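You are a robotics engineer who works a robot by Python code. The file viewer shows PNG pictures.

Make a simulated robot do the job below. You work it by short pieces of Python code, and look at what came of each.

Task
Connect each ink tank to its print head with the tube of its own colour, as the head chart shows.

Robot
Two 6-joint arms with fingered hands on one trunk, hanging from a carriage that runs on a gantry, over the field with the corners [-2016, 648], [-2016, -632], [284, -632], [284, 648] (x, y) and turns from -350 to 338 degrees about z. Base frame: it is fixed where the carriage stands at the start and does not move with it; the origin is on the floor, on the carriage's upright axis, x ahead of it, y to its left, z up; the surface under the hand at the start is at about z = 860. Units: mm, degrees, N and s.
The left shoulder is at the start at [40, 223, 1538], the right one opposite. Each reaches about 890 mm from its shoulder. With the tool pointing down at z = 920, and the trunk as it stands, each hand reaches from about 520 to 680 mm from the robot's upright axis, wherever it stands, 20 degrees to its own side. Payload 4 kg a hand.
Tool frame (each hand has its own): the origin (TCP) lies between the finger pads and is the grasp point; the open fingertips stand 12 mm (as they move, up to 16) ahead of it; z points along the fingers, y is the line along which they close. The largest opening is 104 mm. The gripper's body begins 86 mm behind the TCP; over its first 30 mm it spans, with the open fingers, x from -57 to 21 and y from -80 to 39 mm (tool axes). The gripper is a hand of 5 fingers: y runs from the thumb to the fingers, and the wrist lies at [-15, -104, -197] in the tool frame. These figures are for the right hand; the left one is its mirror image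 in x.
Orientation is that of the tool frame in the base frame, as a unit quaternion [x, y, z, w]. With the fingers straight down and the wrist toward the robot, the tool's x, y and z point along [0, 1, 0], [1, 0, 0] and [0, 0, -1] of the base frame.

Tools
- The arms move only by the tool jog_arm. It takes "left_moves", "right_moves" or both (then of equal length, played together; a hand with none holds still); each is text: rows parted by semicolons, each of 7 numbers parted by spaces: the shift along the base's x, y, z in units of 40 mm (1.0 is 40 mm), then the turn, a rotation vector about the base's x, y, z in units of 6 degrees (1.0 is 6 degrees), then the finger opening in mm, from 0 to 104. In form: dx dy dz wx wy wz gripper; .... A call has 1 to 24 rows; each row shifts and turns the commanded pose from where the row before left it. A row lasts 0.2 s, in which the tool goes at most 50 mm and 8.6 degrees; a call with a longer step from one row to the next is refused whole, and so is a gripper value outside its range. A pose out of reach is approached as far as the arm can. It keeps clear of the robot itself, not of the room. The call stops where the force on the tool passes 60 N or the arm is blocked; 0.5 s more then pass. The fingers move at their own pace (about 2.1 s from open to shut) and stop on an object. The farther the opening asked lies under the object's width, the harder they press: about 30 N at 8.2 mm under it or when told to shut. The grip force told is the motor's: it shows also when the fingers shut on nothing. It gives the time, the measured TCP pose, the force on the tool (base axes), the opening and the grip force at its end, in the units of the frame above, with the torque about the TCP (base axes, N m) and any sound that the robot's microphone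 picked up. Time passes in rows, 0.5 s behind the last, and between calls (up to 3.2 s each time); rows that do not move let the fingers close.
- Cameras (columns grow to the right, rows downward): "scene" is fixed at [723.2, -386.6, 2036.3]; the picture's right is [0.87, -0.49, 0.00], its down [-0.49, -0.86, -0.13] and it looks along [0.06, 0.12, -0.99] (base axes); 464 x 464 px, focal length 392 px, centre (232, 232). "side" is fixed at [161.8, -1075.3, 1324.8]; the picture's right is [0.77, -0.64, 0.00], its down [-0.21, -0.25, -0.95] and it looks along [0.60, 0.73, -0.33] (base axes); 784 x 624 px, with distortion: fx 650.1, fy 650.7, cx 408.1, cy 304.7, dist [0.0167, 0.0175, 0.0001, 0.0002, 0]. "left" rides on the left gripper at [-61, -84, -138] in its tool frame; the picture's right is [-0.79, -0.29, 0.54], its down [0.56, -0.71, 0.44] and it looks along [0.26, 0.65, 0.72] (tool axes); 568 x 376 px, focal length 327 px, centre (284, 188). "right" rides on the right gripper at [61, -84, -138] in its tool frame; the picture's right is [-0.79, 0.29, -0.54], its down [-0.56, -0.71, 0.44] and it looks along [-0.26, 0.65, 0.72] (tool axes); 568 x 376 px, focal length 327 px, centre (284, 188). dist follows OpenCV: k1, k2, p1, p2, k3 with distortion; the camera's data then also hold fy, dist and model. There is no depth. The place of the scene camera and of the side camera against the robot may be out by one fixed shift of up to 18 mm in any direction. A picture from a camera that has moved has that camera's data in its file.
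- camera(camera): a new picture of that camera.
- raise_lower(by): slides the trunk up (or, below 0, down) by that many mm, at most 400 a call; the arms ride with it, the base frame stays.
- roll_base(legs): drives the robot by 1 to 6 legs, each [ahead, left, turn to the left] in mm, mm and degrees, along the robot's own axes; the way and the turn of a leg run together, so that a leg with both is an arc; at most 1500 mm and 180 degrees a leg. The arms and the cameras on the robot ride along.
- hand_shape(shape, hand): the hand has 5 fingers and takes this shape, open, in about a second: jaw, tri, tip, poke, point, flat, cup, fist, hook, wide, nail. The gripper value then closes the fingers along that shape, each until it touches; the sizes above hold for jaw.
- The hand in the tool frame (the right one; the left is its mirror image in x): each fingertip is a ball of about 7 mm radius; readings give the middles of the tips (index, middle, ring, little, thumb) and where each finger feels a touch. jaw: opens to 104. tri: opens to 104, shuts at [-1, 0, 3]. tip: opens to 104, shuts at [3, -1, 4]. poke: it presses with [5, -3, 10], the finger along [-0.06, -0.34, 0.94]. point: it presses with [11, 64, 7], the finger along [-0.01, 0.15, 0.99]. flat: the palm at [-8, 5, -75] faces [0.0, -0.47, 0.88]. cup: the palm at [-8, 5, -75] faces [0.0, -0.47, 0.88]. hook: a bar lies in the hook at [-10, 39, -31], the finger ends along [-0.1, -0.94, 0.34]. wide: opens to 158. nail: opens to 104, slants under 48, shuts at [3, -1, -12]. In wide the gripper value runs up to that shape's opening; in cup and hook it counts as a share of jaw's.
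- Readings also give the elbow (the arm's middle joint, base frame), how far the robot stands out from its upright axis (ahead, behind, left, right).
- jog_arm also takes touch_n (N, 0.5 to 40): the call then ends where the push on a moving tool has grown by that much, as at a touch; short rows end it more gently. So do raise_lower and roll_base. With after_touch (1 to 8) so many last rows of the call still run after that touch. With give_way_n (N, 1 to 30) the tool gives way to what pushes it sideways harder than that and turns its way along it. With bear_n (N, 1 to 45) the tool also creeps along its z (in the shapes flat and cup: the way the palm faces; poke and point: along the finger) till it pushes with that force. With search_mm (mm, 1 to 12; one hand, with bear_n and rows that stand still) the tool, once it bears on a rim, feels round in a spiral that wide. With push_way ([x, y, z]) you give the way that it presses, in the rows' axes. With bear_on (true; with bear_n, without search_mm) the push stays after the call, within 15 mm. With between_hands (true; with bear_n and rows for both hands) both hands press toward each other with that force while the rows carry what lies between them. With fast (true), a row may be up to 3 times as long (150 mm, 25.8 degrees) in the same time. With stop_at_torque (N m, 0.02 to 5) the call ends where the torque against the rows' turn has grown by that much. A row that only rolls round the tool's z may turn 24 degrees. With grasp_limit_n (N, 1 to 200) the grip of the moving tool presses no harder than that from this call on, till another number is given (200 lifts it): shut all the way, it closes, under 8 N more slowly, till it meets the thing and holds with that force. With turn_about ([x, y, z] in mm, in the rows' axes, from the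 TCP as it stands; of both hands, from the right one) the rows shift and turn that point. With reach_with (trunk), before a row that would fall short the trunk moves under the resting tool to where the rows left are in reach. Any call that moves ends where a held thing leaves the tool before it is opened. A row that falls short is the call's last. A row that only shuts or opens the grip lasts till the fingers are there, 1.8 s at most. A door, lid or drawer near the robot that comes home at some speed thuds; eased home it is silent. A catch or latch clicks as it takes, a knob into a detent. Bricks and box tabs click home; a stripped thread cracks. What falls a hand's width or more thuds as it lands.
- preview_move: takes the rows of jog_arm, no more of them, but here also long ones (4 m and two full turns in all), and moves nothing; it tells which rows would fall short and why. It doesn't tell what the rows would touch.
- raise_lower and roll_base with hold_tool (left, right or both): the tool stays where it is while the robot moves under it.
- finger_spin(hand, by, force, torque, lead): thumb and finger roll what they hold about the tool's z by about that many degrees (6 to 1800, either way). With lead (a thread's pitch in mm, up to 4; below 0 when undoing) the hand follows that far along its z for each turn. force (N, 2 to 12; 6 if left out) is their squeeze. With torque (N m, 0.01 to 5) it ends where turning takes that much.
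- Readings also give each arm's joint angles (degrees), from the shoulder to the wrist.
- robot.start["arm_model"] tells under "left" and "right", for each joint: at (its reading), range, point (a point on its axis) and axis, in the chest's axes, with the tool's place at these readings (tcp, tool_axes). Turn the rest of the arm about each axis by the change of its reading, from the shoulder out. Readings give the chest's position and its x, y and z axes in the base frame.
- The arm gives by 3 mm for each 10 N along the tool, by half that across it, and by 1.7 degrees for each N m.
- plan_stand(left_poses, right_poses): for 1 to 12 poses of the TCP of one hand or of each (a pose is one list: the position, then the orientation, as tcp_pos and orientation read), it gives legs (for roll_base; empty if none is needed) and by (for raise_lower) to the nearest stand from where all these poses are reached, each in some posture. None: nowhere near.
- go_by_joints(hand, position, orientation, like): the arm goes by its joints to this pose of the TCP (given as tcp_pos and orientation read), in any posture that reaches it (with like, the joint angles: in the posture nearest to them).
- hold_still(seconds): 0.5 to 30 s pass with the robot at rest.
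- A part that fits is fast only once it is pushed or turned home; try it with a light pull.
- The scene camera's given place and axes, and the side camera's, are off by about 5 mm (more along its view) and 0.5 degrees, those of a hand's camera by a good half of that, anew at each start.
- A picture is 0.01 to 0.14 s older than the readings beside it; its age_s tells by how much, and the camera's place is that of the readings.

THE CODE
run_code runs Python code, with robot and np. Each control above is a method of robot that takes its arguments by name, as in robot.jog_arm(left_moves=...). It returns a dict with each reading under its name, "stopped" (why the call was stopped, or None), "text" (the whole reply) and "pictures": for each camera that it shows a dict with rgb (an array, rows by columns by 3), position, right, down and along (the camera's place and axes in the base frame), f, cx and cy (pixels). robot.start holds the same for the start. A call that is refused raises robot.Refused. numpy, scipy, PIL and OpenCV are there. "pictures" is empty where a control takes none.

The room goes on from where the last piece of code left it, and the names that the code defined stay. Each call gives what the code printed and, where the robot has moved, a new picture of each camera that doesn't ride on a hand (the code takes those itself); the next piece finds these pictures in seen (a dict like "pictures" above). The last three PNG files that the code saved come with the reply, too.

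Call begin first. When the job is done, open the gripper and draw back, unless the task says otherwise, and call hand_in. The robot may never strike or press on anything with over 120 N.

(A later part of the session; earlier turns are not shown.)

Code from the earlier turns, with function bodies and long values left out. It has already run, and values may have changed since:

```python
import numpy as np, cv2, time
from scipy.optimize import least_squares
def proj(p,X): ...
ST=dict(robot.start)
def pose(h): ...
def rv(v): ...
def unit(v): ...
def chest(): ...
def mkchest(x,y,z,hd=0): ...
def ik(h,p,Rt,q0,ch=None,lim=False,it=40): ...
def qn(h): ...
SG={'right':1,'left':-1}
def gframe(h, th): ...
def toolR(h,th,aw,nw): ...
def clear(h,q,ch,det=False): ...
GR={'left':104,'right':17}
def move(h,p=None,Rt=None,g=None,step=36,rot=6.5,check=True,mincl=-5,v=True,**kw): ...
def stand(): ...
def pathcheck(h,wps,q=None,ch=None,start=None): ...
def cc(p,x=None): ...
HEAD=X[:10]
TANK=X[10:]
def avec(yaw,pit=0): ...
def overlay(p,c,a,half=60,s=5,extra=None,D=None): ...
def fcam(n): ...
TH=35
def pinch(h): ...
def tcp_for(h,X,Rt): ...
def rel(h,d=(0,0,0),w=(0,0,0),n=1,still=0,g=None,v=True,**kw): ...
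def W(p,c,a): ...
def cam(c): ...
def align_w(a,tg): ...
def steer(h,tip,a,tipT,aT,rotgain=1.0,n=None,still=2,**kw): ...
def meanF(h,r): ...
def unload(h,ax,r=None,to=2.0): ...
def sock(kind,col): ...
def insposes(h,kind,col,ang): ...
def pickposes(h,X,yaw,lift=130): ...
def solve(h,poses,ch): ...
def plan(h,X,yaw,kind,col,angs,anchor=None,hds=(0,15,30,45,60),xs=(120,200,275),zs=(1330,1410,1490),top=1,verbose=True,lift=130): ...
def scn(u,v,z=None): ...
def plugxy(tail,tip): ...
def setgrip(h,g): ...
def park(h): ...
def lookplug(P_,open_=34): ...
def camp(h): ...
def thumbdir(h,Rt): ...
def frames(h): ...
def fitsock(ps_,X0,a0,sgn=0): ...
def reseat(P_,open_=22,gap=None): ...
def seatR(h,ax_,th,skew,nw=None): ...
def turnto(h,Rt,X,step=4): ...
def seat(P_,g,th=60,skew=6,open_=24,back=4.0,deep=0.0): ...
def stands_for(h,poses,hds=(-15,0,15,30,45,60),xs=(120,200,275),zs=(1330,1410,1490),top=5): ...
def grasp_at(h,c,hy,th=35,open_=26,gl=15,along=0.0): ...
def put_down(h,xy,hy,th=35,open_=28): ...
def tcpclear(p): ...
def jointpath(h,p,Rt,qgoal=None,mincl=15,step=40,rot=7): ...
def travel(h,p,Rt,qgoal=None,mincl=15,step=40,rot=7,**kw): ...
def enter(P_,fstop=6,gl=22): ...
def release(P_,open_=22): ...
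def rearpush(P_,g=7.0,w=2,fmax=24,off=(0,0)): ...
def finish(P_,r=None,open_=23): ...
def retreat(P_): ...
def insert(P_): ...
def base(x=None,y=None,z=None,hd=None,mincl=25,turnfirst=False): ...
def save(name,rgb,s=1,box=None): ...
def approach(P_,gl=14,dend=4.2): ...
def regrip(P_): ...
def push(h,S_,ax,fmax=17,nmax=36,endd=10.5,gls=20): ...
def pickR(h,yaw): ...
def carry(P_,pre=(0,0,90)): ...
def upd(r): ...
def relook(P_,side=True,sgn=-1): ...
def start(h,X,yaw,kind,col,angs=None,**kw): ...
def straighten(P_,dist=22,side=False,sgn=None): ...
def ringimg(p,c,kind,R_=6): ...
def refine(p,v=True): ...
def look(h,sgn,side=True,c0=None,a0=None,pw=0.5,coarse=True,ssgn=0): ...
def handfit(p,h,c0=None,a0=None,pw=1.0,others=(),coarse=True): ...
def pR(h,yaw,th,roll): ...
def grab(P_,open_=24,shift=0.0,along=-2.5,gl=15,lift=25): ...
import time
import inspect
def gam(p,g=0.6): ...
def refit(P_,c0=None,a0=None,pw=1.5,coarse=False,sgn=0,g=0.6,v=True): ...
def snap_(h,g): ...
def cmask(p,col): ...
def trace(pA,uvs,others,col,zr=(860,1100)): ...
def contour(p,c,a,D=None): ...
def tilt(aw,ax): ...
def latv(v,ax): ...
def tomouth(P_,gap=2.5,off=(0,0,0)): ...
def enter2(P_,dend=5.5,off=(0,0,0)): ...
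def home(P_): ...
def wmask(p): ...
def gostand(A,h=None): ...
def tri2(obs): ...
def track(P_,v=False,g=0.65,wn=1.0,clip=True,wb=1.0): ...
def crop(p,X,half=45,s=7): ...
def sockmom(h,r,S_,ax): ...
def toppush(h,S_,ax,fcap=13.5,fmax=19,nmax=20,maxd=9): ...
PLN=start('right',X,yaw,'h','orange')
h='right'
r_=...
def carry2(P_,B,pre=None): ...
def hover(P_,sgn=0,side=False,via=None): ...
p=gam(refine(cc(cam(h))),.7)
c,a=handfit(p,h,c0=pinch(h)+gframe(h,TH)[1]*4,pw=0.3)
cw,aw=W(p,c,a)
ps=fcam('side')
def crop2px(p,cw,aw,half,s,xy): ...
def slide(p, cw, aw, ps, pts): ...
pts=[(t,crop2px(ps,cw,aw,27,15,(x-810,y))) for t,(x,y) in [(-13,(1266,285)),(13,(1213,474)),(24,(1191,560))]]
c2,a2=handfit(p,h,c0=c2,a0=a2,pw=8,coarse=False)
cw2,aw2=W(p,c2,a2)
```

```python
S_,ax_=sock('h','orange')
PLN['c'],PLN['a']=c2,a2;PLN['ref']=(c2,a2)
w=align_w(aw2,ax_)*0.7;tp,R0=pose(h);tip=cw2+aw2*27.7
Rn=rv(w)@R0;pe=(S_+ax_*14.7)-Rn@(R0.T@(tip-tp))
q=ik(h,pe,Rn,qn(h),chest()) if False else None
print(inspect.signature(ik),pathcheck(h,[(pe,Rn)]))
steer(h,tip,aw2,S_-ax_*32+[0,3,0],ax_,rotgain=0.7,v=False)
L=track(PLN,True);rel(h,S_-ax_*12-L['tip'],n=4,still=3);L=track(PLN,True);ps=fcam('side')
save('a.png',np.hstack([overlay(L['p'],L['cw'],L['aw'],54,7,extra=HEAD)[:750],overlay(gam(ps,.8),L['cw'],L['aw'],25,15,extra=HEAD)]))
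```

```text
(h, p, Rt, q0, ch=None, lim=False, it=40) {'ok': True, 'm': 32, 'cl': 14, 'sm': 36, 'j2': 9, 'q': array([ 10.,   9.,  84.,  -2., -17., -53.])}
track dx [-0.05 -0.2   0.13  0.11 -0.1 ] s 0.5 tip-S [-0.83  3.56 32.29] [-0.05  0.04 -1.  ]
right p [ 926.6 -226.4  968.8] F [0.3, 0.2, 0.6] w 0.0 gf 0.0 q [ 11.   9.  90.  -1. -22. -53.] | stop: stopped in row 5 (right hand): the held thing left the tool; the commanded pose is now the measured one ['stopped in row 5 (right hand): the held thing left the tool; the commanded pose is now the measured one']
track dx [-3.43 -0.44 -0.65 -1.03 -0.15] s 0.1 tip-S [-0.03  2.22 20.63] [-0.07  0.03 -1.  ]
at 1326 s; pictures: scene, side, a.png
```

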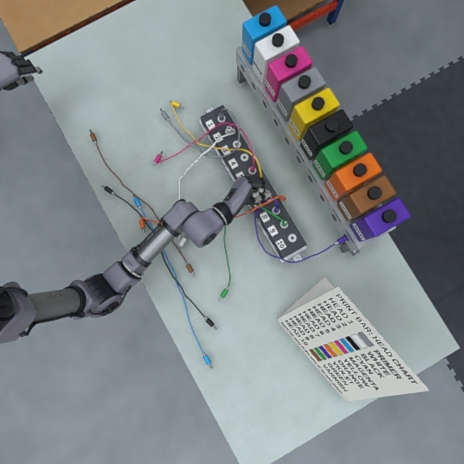

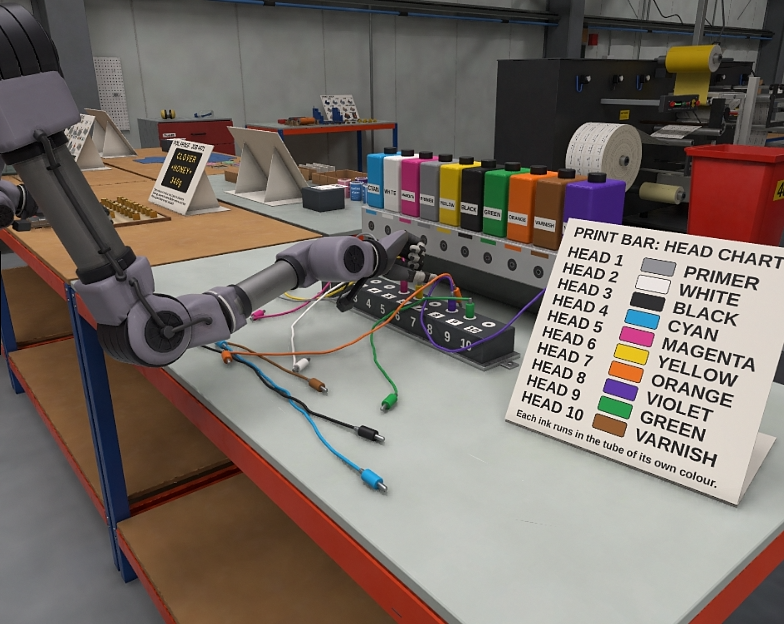

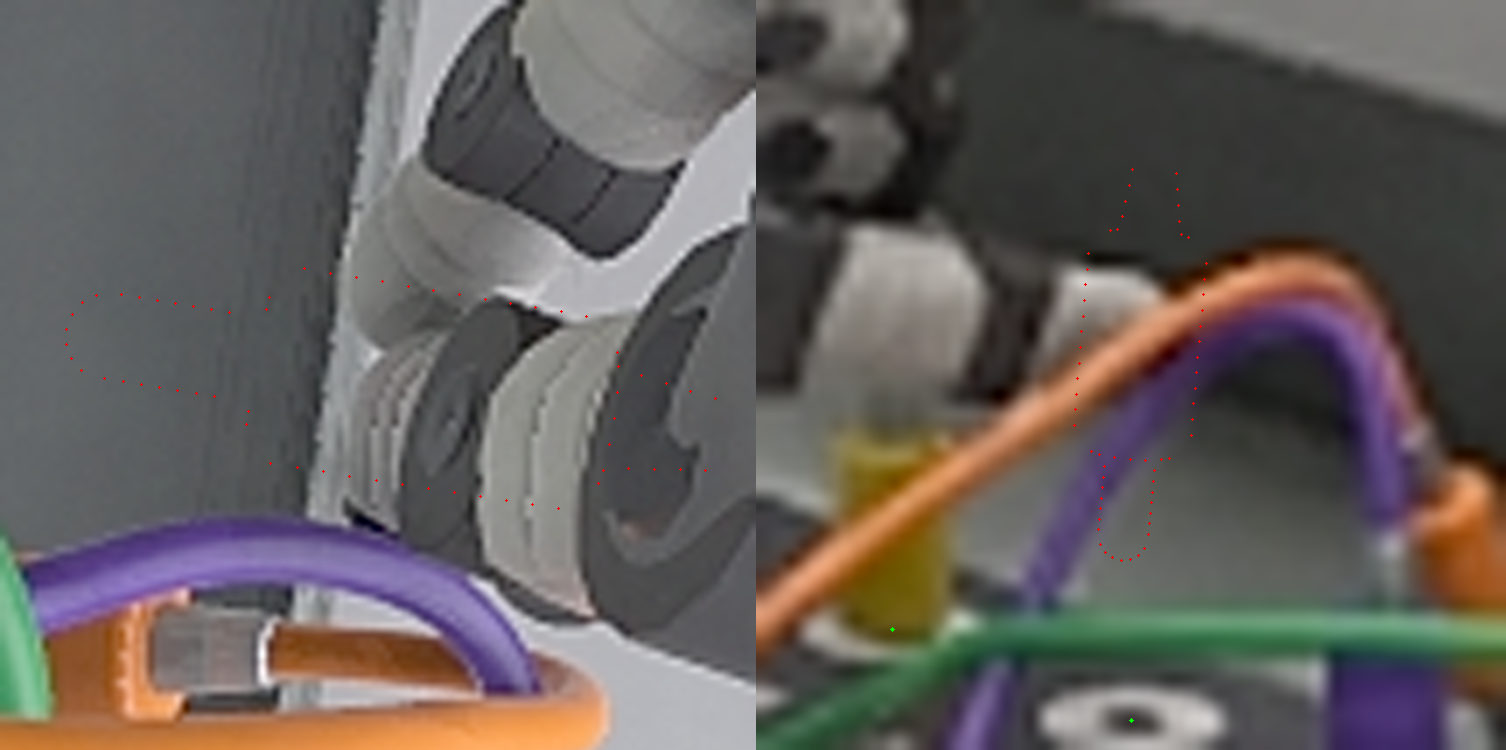

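```python
GR[h]=0;rel(h,(-40,18,12),n=5,v=False);rel(h,(-70,10,70),n=5,still=1,g=26)
save('a.png',gam(cc(cam(h)),.8)['rgb'],2)
print(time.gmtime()[3:6])
```

```text
right p [ 816.3 -198.2 1051.7] F [-0.1, -0.2, 0.5] w 27.2 gf 0.1 q [ -2.   2. 122.  -5. -42. -57.] | stop: None []
(3, 9, 59)
at 1332 s; pictures: scene, side, a.png
```

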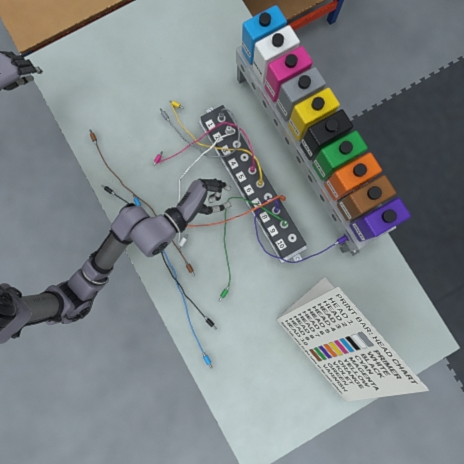

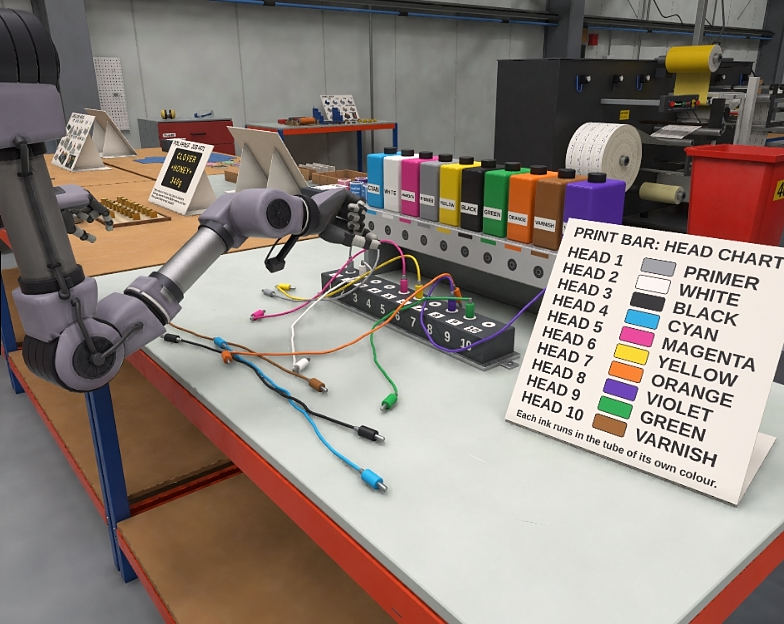

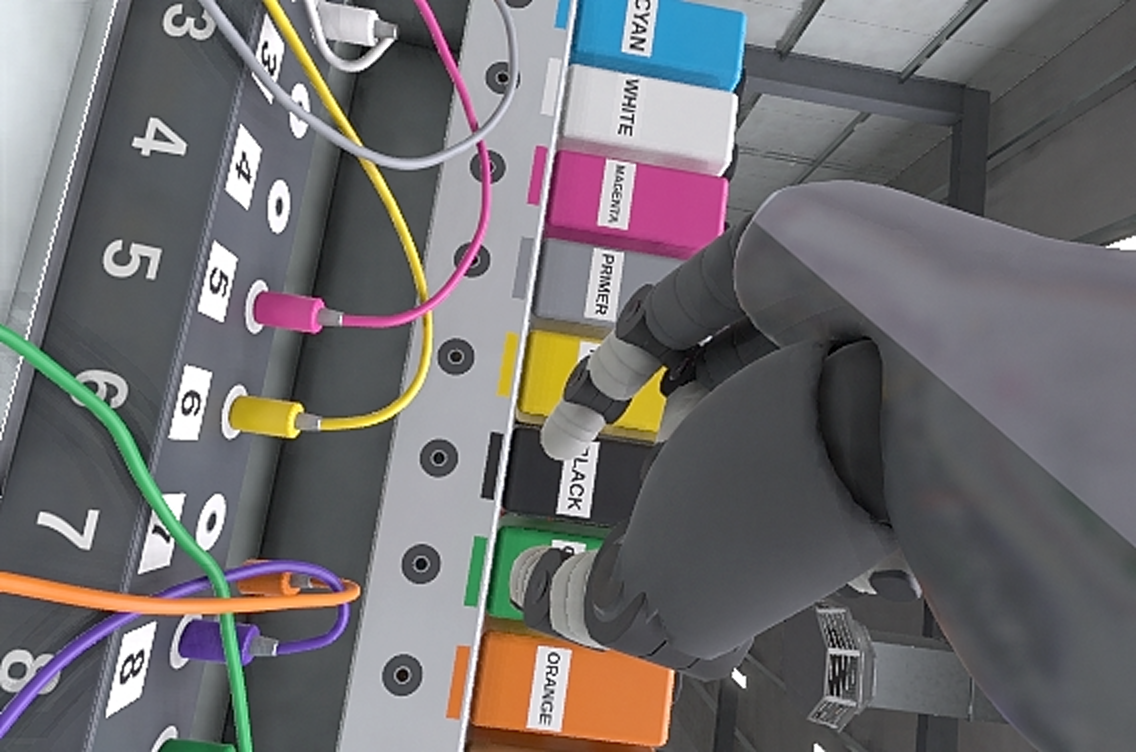

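```python
sS=fcam('scene');sD=fcam('side');pR=refine(cc(cam('right')))
T=trace(sD,[(352,343),(368,334),(385,322),(400,310),(415,294)],[sS],'orange',(860,1000))
```

```text
rings ['h3', 'h4', 'h7', 't5', 't6', 't7', 't8'] corr [ 0.13 -1.49 -1.32 -0.03  0.09 -0.03] res 0.1
[352.4 342.8] [ 753.23 -216.41  880.  ] [(np.float64(880.0), 0.23)]
[368.1 333.7] [ 779.75 -226.58  893.5 ] [(np.float64(893.5), 0.25)]
[385.7 322.7] [ 813.17 -234.05  908.  ] [(np.float64(908.0), 0.18)]
[398.6 309.6] [ 836.63 -241.18  929.  ] [(np.float64(929.0), 0.12)]
[414.9 294.1] [ 870.67 -245.2   951.5 ] [(np.float64(951.5), 0.68)]
at 1332 s; pictures: none, as the robot has not moved
```

```python
h='right';G=np.array([818,-235.5,913.])
Rt=toolR(h,22,avec(5),[0,0,-1]);g=tcp_for(h,G-[0,0,11],Rt)
res=stands_for(h,[(g+[0,0,70],Rt),(g,Rt),(g+[30,0,200],Rt),(tcp_for(h,np.array([720,-400,890.]),Rt),Rt)],hds=(15,30),zs=(1410,),top=4)
A=res[0][1];gostand(A,h);GR[h]=32
travel(h,g+[-40,0,130],Rt,res[0][2][0]);move(h,g+[0,0,70],Rt,v=False);P0,p=camp(h)
rel(h,G+[0,0,25]-P0,n=4,still=2)
P0,p=camp(h);im=p['rgb'].copy()
for X in T: cv2.circle(im,tuple(int(v) for v in proj(p,X)),1,(255,0,0),-1)
cv2.circle(im,tuple(int(v) for v in proj(p,G)),1,(0,0,255),-1)
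save('a.png',im,2)
```

```text
59.9 [ 120.  225. 1410.   15.] [ 35.  22.  34. -25. -63. 120.] [111, 59, 180, 47] 67
59.8 [ 120.  150. 1410.   15.] [ 33.  15.  41. -29. -70. 123.] [111, 59, 180, 47] 67
56.9 [ 120.   75. 1410.   15.] [ 34.   8.  42. -35. -74. 126.] [111, 59, 180, 47] 67
52.6 [ 120.    0. 1410.   15.] [ 37.   1.  38. -41. -77. 131.] [111, 59, 180, 47] 67
stand [ 201.8  -14.  1410.4   14.4]
stand [ 121.5  220.2 1410.1   14.4]
right p [ 772.8 -236.7 1034.3] F [0.3, 0.4, 0.1] w 31.9 gf 0.0 q [ 23.  28.  77. -14. -92. 110.] | stop: None []
right p [ 813.2 -237.   939.4] F [-0.21, -0.56, 0.07] w 31.9 gf 0.1 q [ 32.  22.  46. -22. -71. 116.] | stop: None []
at 1343 s; pictures: scene, side, a.png
```

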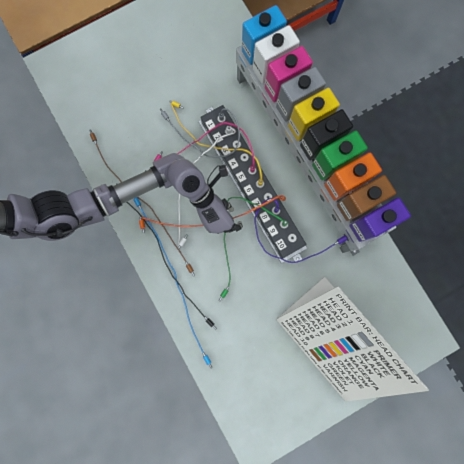

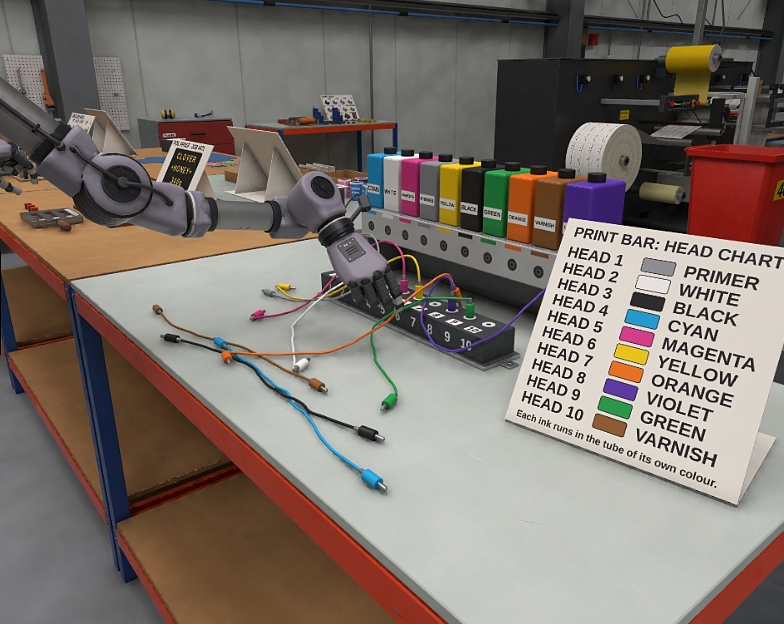

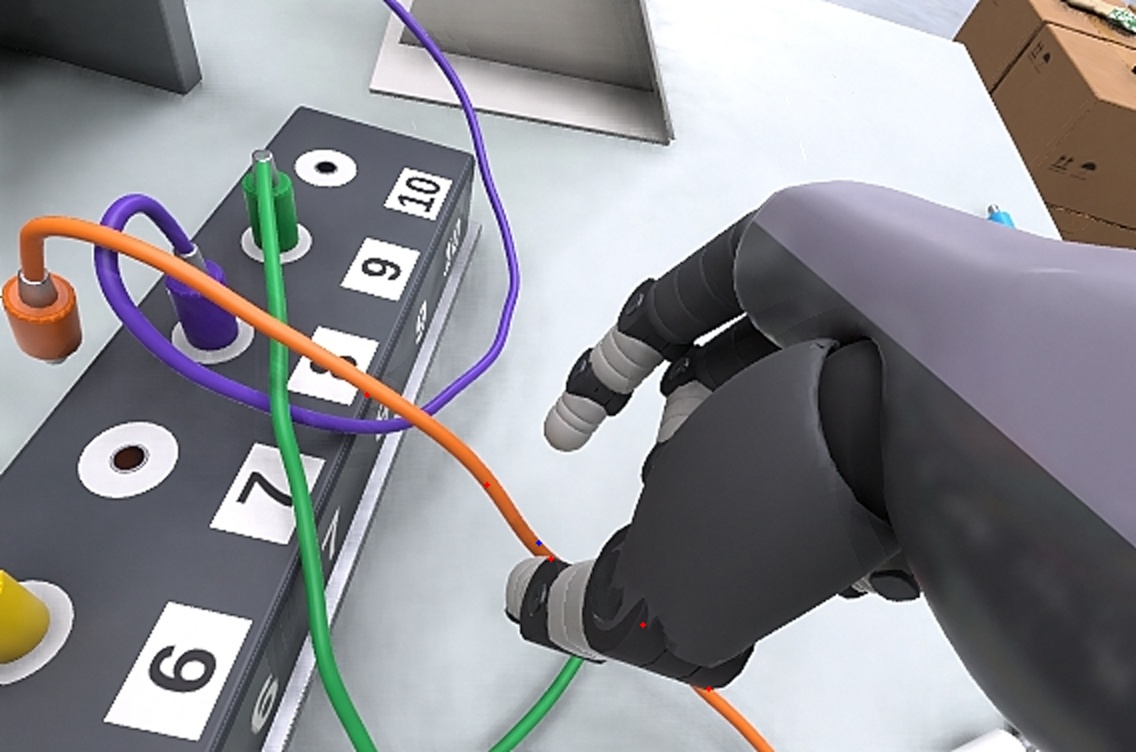

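```python
P0,p=camp(h);rel(h,G+[1,0,-11]-P0,n=5,still=2,v=False)
GR[h]=0;rel(h,grasp_limit_n=10,v=False);r=rel(h,still=2,v=False)
r=rel(h,(5,0,50),n=5,still=3)
ims=[cc(cam(h))['rgb']]
p0,R0=pose(h)
for tgt in ([835,-240,1040],[850,-245,1130]):
    r=move(h,tgt,R0,step=15,v=False);r=rel(h,still=3)
ims.append(cc(cam(h))['rgb'])
save('a.png',np.hstack(ims),1.5)
```

```text
right p [ 818.5 -236.3  952. ] F [0.04, -0.11, -0.38] w 0.0 gf 9.8 q [ 33.  22.  47. -22. -73. 115.] | stop: None []
right p [ 836.5 -239.1 1041.5] F [0.1, 0.16, -0.37] w 0.0 gf 10.0 q [ 37.  25.  56. -19. -84. 107.] | stop: None []
right p [ 847.7 -245.5 1130.2] F [-0.06, -0.14, -0.38] w 0.0 gf 9.9 q [ 45.  27.  59. -19. -92. 100.] | stop: None []
at 1355 s; pictures: scene, side, a.png
```

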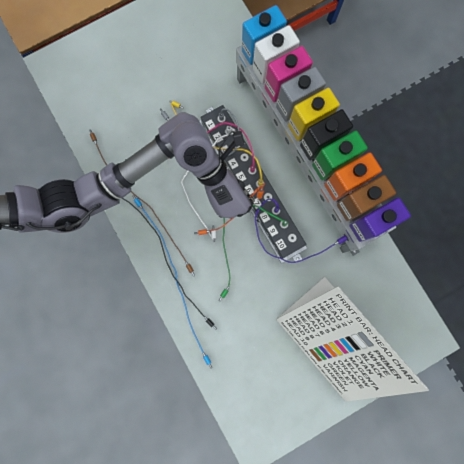

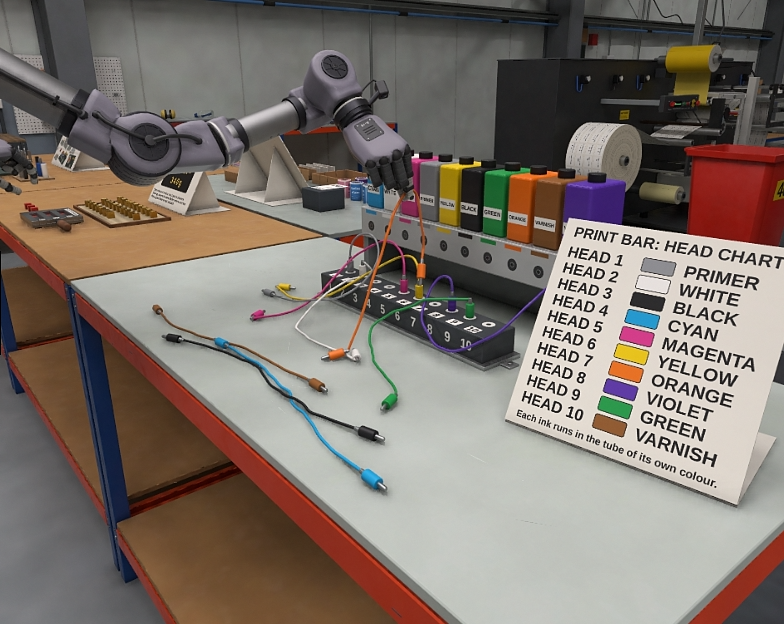

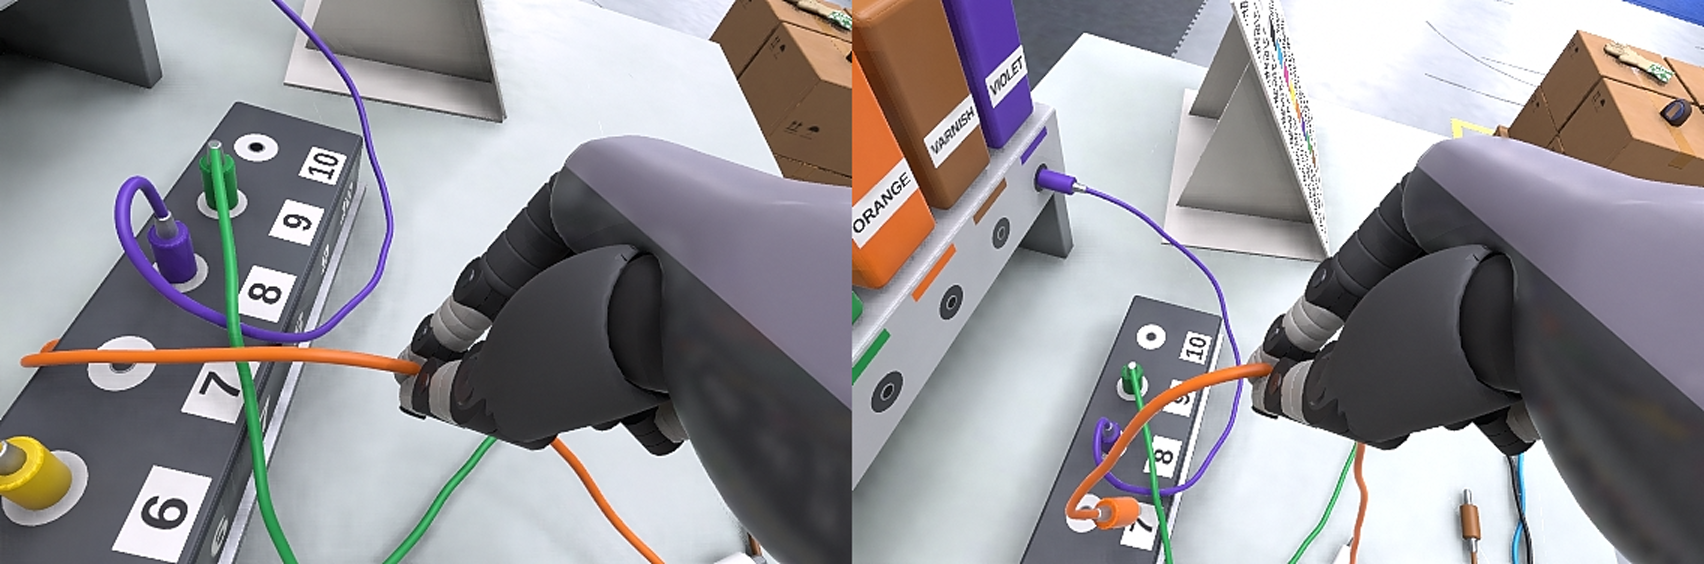

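```python
p0,R0=pose(h)
base(z=stand()[2]+115);rel(h,still=4,v=False)
move(h,[830,-95,1245],R0,step=10);rel(h,still=8,v=False)
sD=fcam('side');pR=cc(cam(h));save('a.png',pR['rgb'],1.5);save('b.png',sD['rgb'],3,(250,60,550,400))
```

```text
stand [ 121.4  220.7 1525.3   14.4]
right p [ 830.6  -93.3 1244.5] F [-0.9, 0.4, -0.8] w 0.0 gf 9.8 q [  42.   10.   70.  -34. -103.  104.] | stop: None []
at 1364 s; pictures: scene, side, a.png, b.png
```

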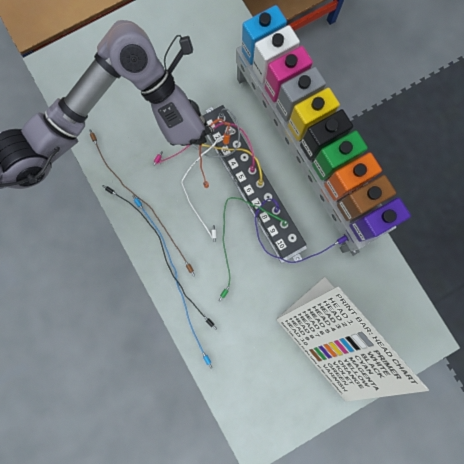

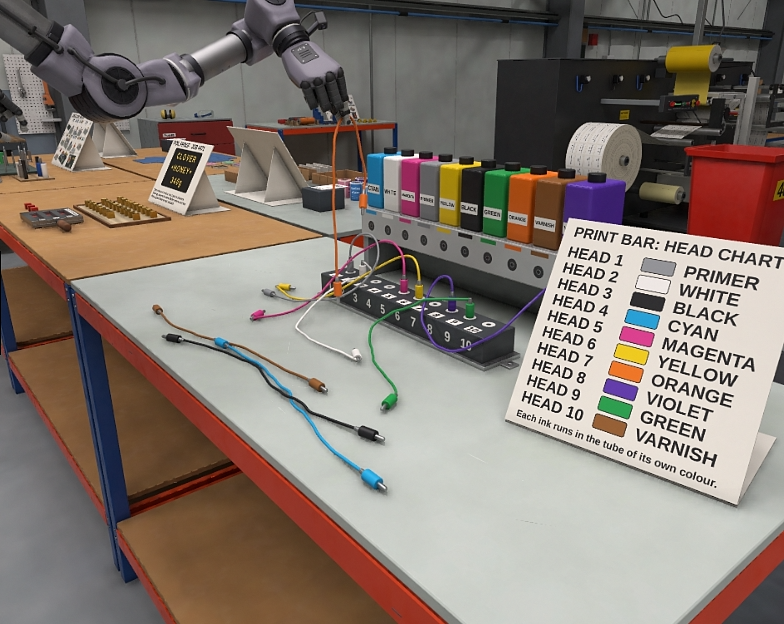

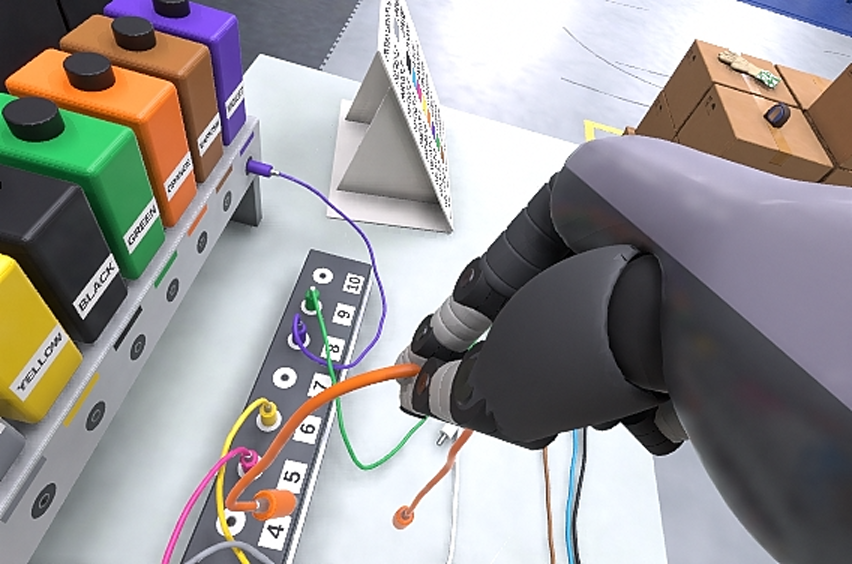

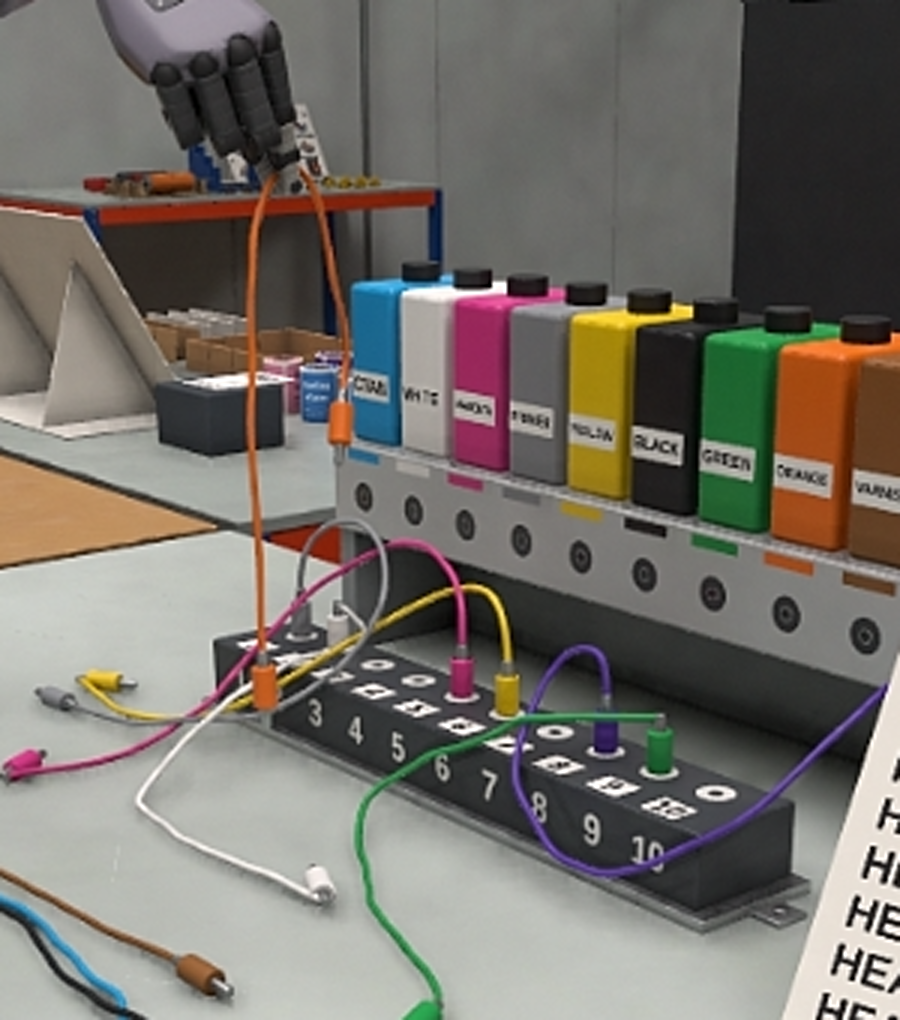

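```python
p0,R0=pose(h)
move(h,[740,-110,1245],R0,step=10,v=False)
base(y=-110)
p0,R0=pose(h);print(p0)
wps=[(735,-560,1245),(735,-560,1190)]
print(pathcheck(h,[(np.array(w,float),R0) for w in wps]))
move(h,wps[0],R0,step=10);rel(h,still=6,v=False)
base(z=stand()[2]-55);rel(h,still=4,v=False)
wps=[(738,-535,1165),(745,-480,1120),(760,-400,1065),(772,-345,1032),(773,-300,985),(773,-255,930),(773,-222,888)]
c=pathcheck(h,[(np.array(w,float),R0) for w in wps]);print(c)
```

```text
stand [ 122.4 -112.7 1524.8   14.4]
[ 737.5 -438.5 1243.8]
{'ok': True, 'm': 1, 'cl': 212, 'sm': 72, 'j2': 17, 'q': array([  17.,   32.,   92.,  -10., -103.,  110.])}
right p [ 733.3 -560.4 1246. ] F [0.8, 1.1, -0.5] w 0.0 gf 9.8 q [  21.   35.   96.   -8. -110.  107.] | stop: None []
stand [ 122.5 -113.1 1470.6   14.4]
{'ok': False, 'm': -99, 'cl': np.float64(64.93745871227486), 'sm': 0, 'j2': np.float64(-9.352821722818248), 'q': array([ 49.65,  -9.97,  -3.31, -53.21, -64.9 , 160.87])}
at 1377 s; pictures: scene, side
```

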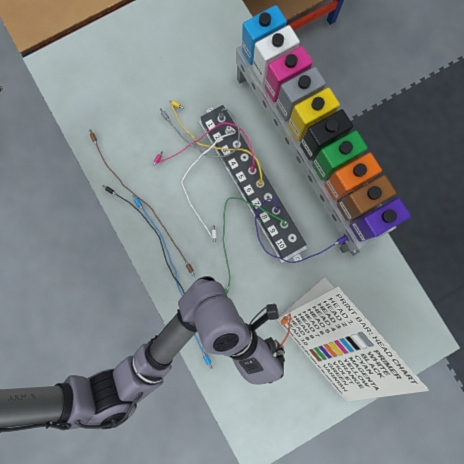

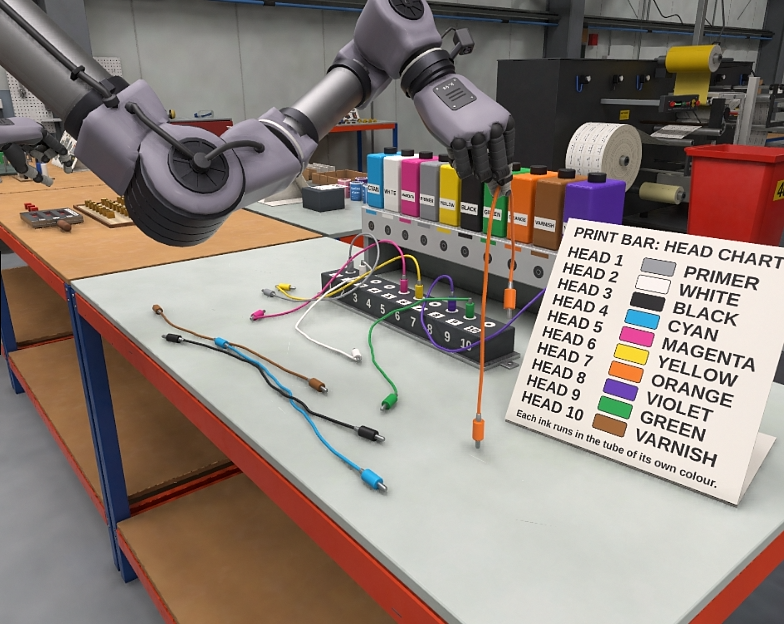

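```python
def basehold(h,dx=0,dy=0,dz=0):
    a=stand();b=a+[dx,dy,dz,0];o='left' if h=='right' else 'right'
    for t in np.linspace(0,1,6):
        if clear(o,qn(o),mkchest(*(a*(1-t)+b*t)))<20: raise Exception('other arm')
    if dx or dy:
        d=rv([0,0,-a[3]])@np.array([dx,dy,0.]);r=upd(robot.roll_base(legs=[[float(d[0]),float(d[1]),0]],hold_tool=h));print(r['stopped'])
    if dz: r=upd(robot.raise_lower(by=float(dz),hold_tool=h));print(r['stopped'])
    print('stand',stand(),pose(h)[0])
for w in wps[:3]: r=move(h,w,R0,step=12,v=False)
basehold(h,dx=40,dy=200,dz=-60)
c=pathcheck(h,[(np.array(w,float),R0) for w in wps[3:]]);print(c)
if c['ok']:
    for w in wps[3:]: r=move(h,w,R0,step=10,v=False)
    GR[h]=36;rel(h,still=1,v=False);rel(h,(0,0,70),n=5,v=False);rel(h,(-90,-30,110),n=5,still=1)
sS=fcam('scene');save('b.png',sS['rgb'],5,(80,90,400,380))
```

```text
None
None
stand [ 165.3   87.9 1412.1   14.5] [ 756.9 -398.5 1064.9]
{'ok': True, 'm': 16, 'cl': 44, 'sm': 78, 'j2': 7, 'q': array([ 18.,   7.,  65., -35., -81., 124.])}
right p [ 680.7 -253.  1069.7] F [-0.2, 0.8, 0.3] w 36.5 gf 0.0 q [   7.   16.  113.  -28. -114.  106.] | stop: None []
at 1402 s; pictures: scene, side, b.png
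```

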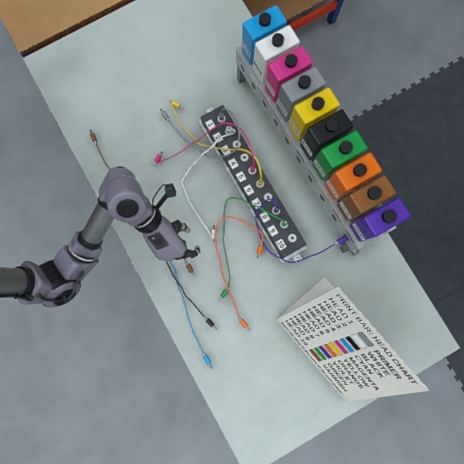

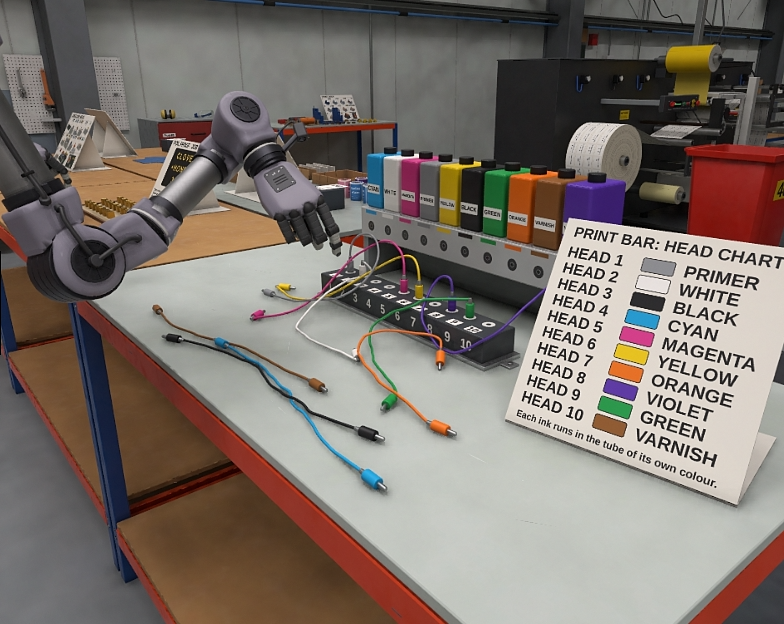

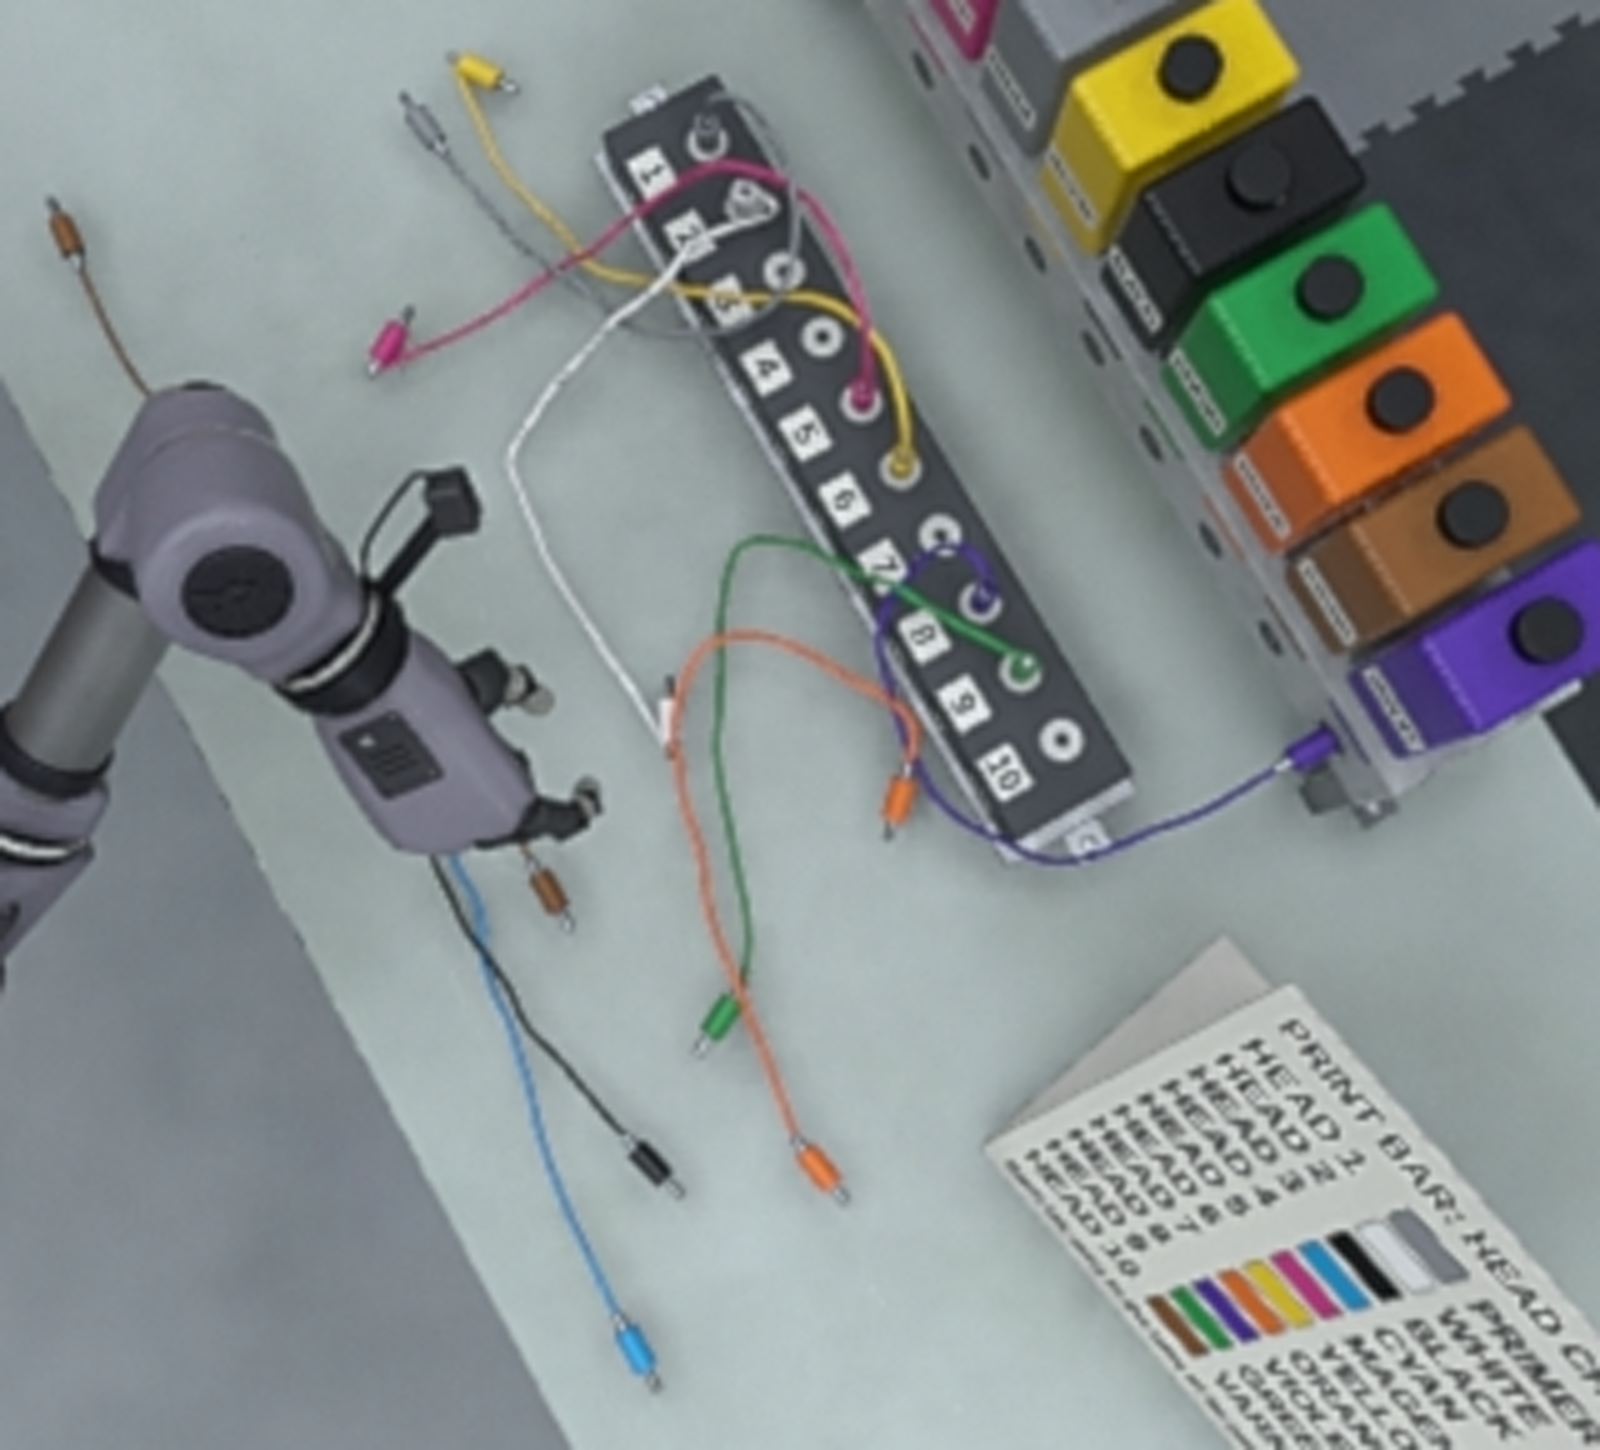

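```python
X,yaw=plugxy((80+820/5,90+1170/5),(80+846/5,90+1200/5));print(X,yaw)
PLN=start('left',X,yaw,'h','orange');h='left'
ok=grab(PLN);print(ok)
def deepR(h,rho=16): return toolR(h,TH,[0,SG[h],0],[np.sin(np.radians(rho)),0,-np.cos(np.radians(rho))])
Rd=deepR(h);gd=tcp_for(h,np.array([875,-125,922.]),Rd)
r_=solve(h,[(gd+[-20,0,70],Rd),(gd,Rd)],mkchest(*PLN['B']));print(r_,clear(h,r_[1][1],mkchest(*PLN['B']),True))
```

```text
[ 690.1  -514.94  867.3 ] -78.30093732653502
61.0 left A [ 120. -600. 1330.  -15.] yB -600 ang -30 [  1.  -3. 104.  -2. -62.  53.] [ 27.  30.  61.  54. -23. -86.] {'ok': True, 'm': 22, 'cl': 136, 'sm': 58, 'j2': -1, 'q': array([  5.,  42.,  96.,  28., -28., -42.])} {'table': (58, 18), 'bar': (17, 19), 'rack': (106, 17), 'tanks': (122, 16), 'cam': (570, 0), 'bench2': (716, 11), 'chart': (230, 15)}
right p [ 632.5 -101.  1083.6] F [0.5, 0.1, 0.4] w 36.5 gf 0.1 q [-30.  18. 138.   0. -35.  -0.] | stop: None []
stand [ 165.3   87.9 1329.5   14.5]
stand [ 109.1 -601.2 1328.2   13.5]
stand [ 111.  -600.3 1328.2  -14.4]
left p [ 681.1 -476.1  995.4] F [-0.1, -0.1, 1.2] w 32.7 gf 0.3 q [  8.   4. 121.   4. -85.  55.] | stop: None []
plug [ 689.86 -512.88  867.3 ] -80.9 0.63
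touch at [0.94 0.12 1.55] [0.03 0.26 2.12] [[-3.5, 19.1, 12.1], None, None, None, None]
left p [ 689.8 -507.4  870.3] F [-1.07, -1.35, 4.45] w 7.5 gf 15.2 q [  4.  -1. 102.   2. -63.  50.] | stop: None ['left_touch: [[-3.7, 3.9, 5.8], -, -, -, [1.8, -9.8, 5.1]]']
left p [ 689.  -508.7  893.8] F [-0.19, 0.02, 0.15] w 6.8 gf 6.6 q [  5.  -1. 105.   1. -67.  50.] | stop: None ['left_touch: [[-5.2, 4.0, 5.4], -, -, -, [0.4, -9.6, 5.8]]']
[-6.2, 8.2, 4.0] [0.7, -13.5, 2.9] []
handfit c(a,b,n)=[2.73 0.2  3.44] ang(b,n)=[ 2.42 -0.25] tip=[30.41  1.37  3.32] s=0.317
True
Traceback (most recent call last):
  File "code154", line 6, in <module>
    r_=solve(h,[(gd+[-20,0,70],Rd),(gd,Rd)],mkchest(*PLN['B']));print(r_,clear(h,r_[1][1],mkchest(*PLN['B']),True))
                                                                                 ~~^^^
TypeError: 'NoneType' object is not subscriptable
at 1430 s; pictures: scene, side, a.png, c.png
```

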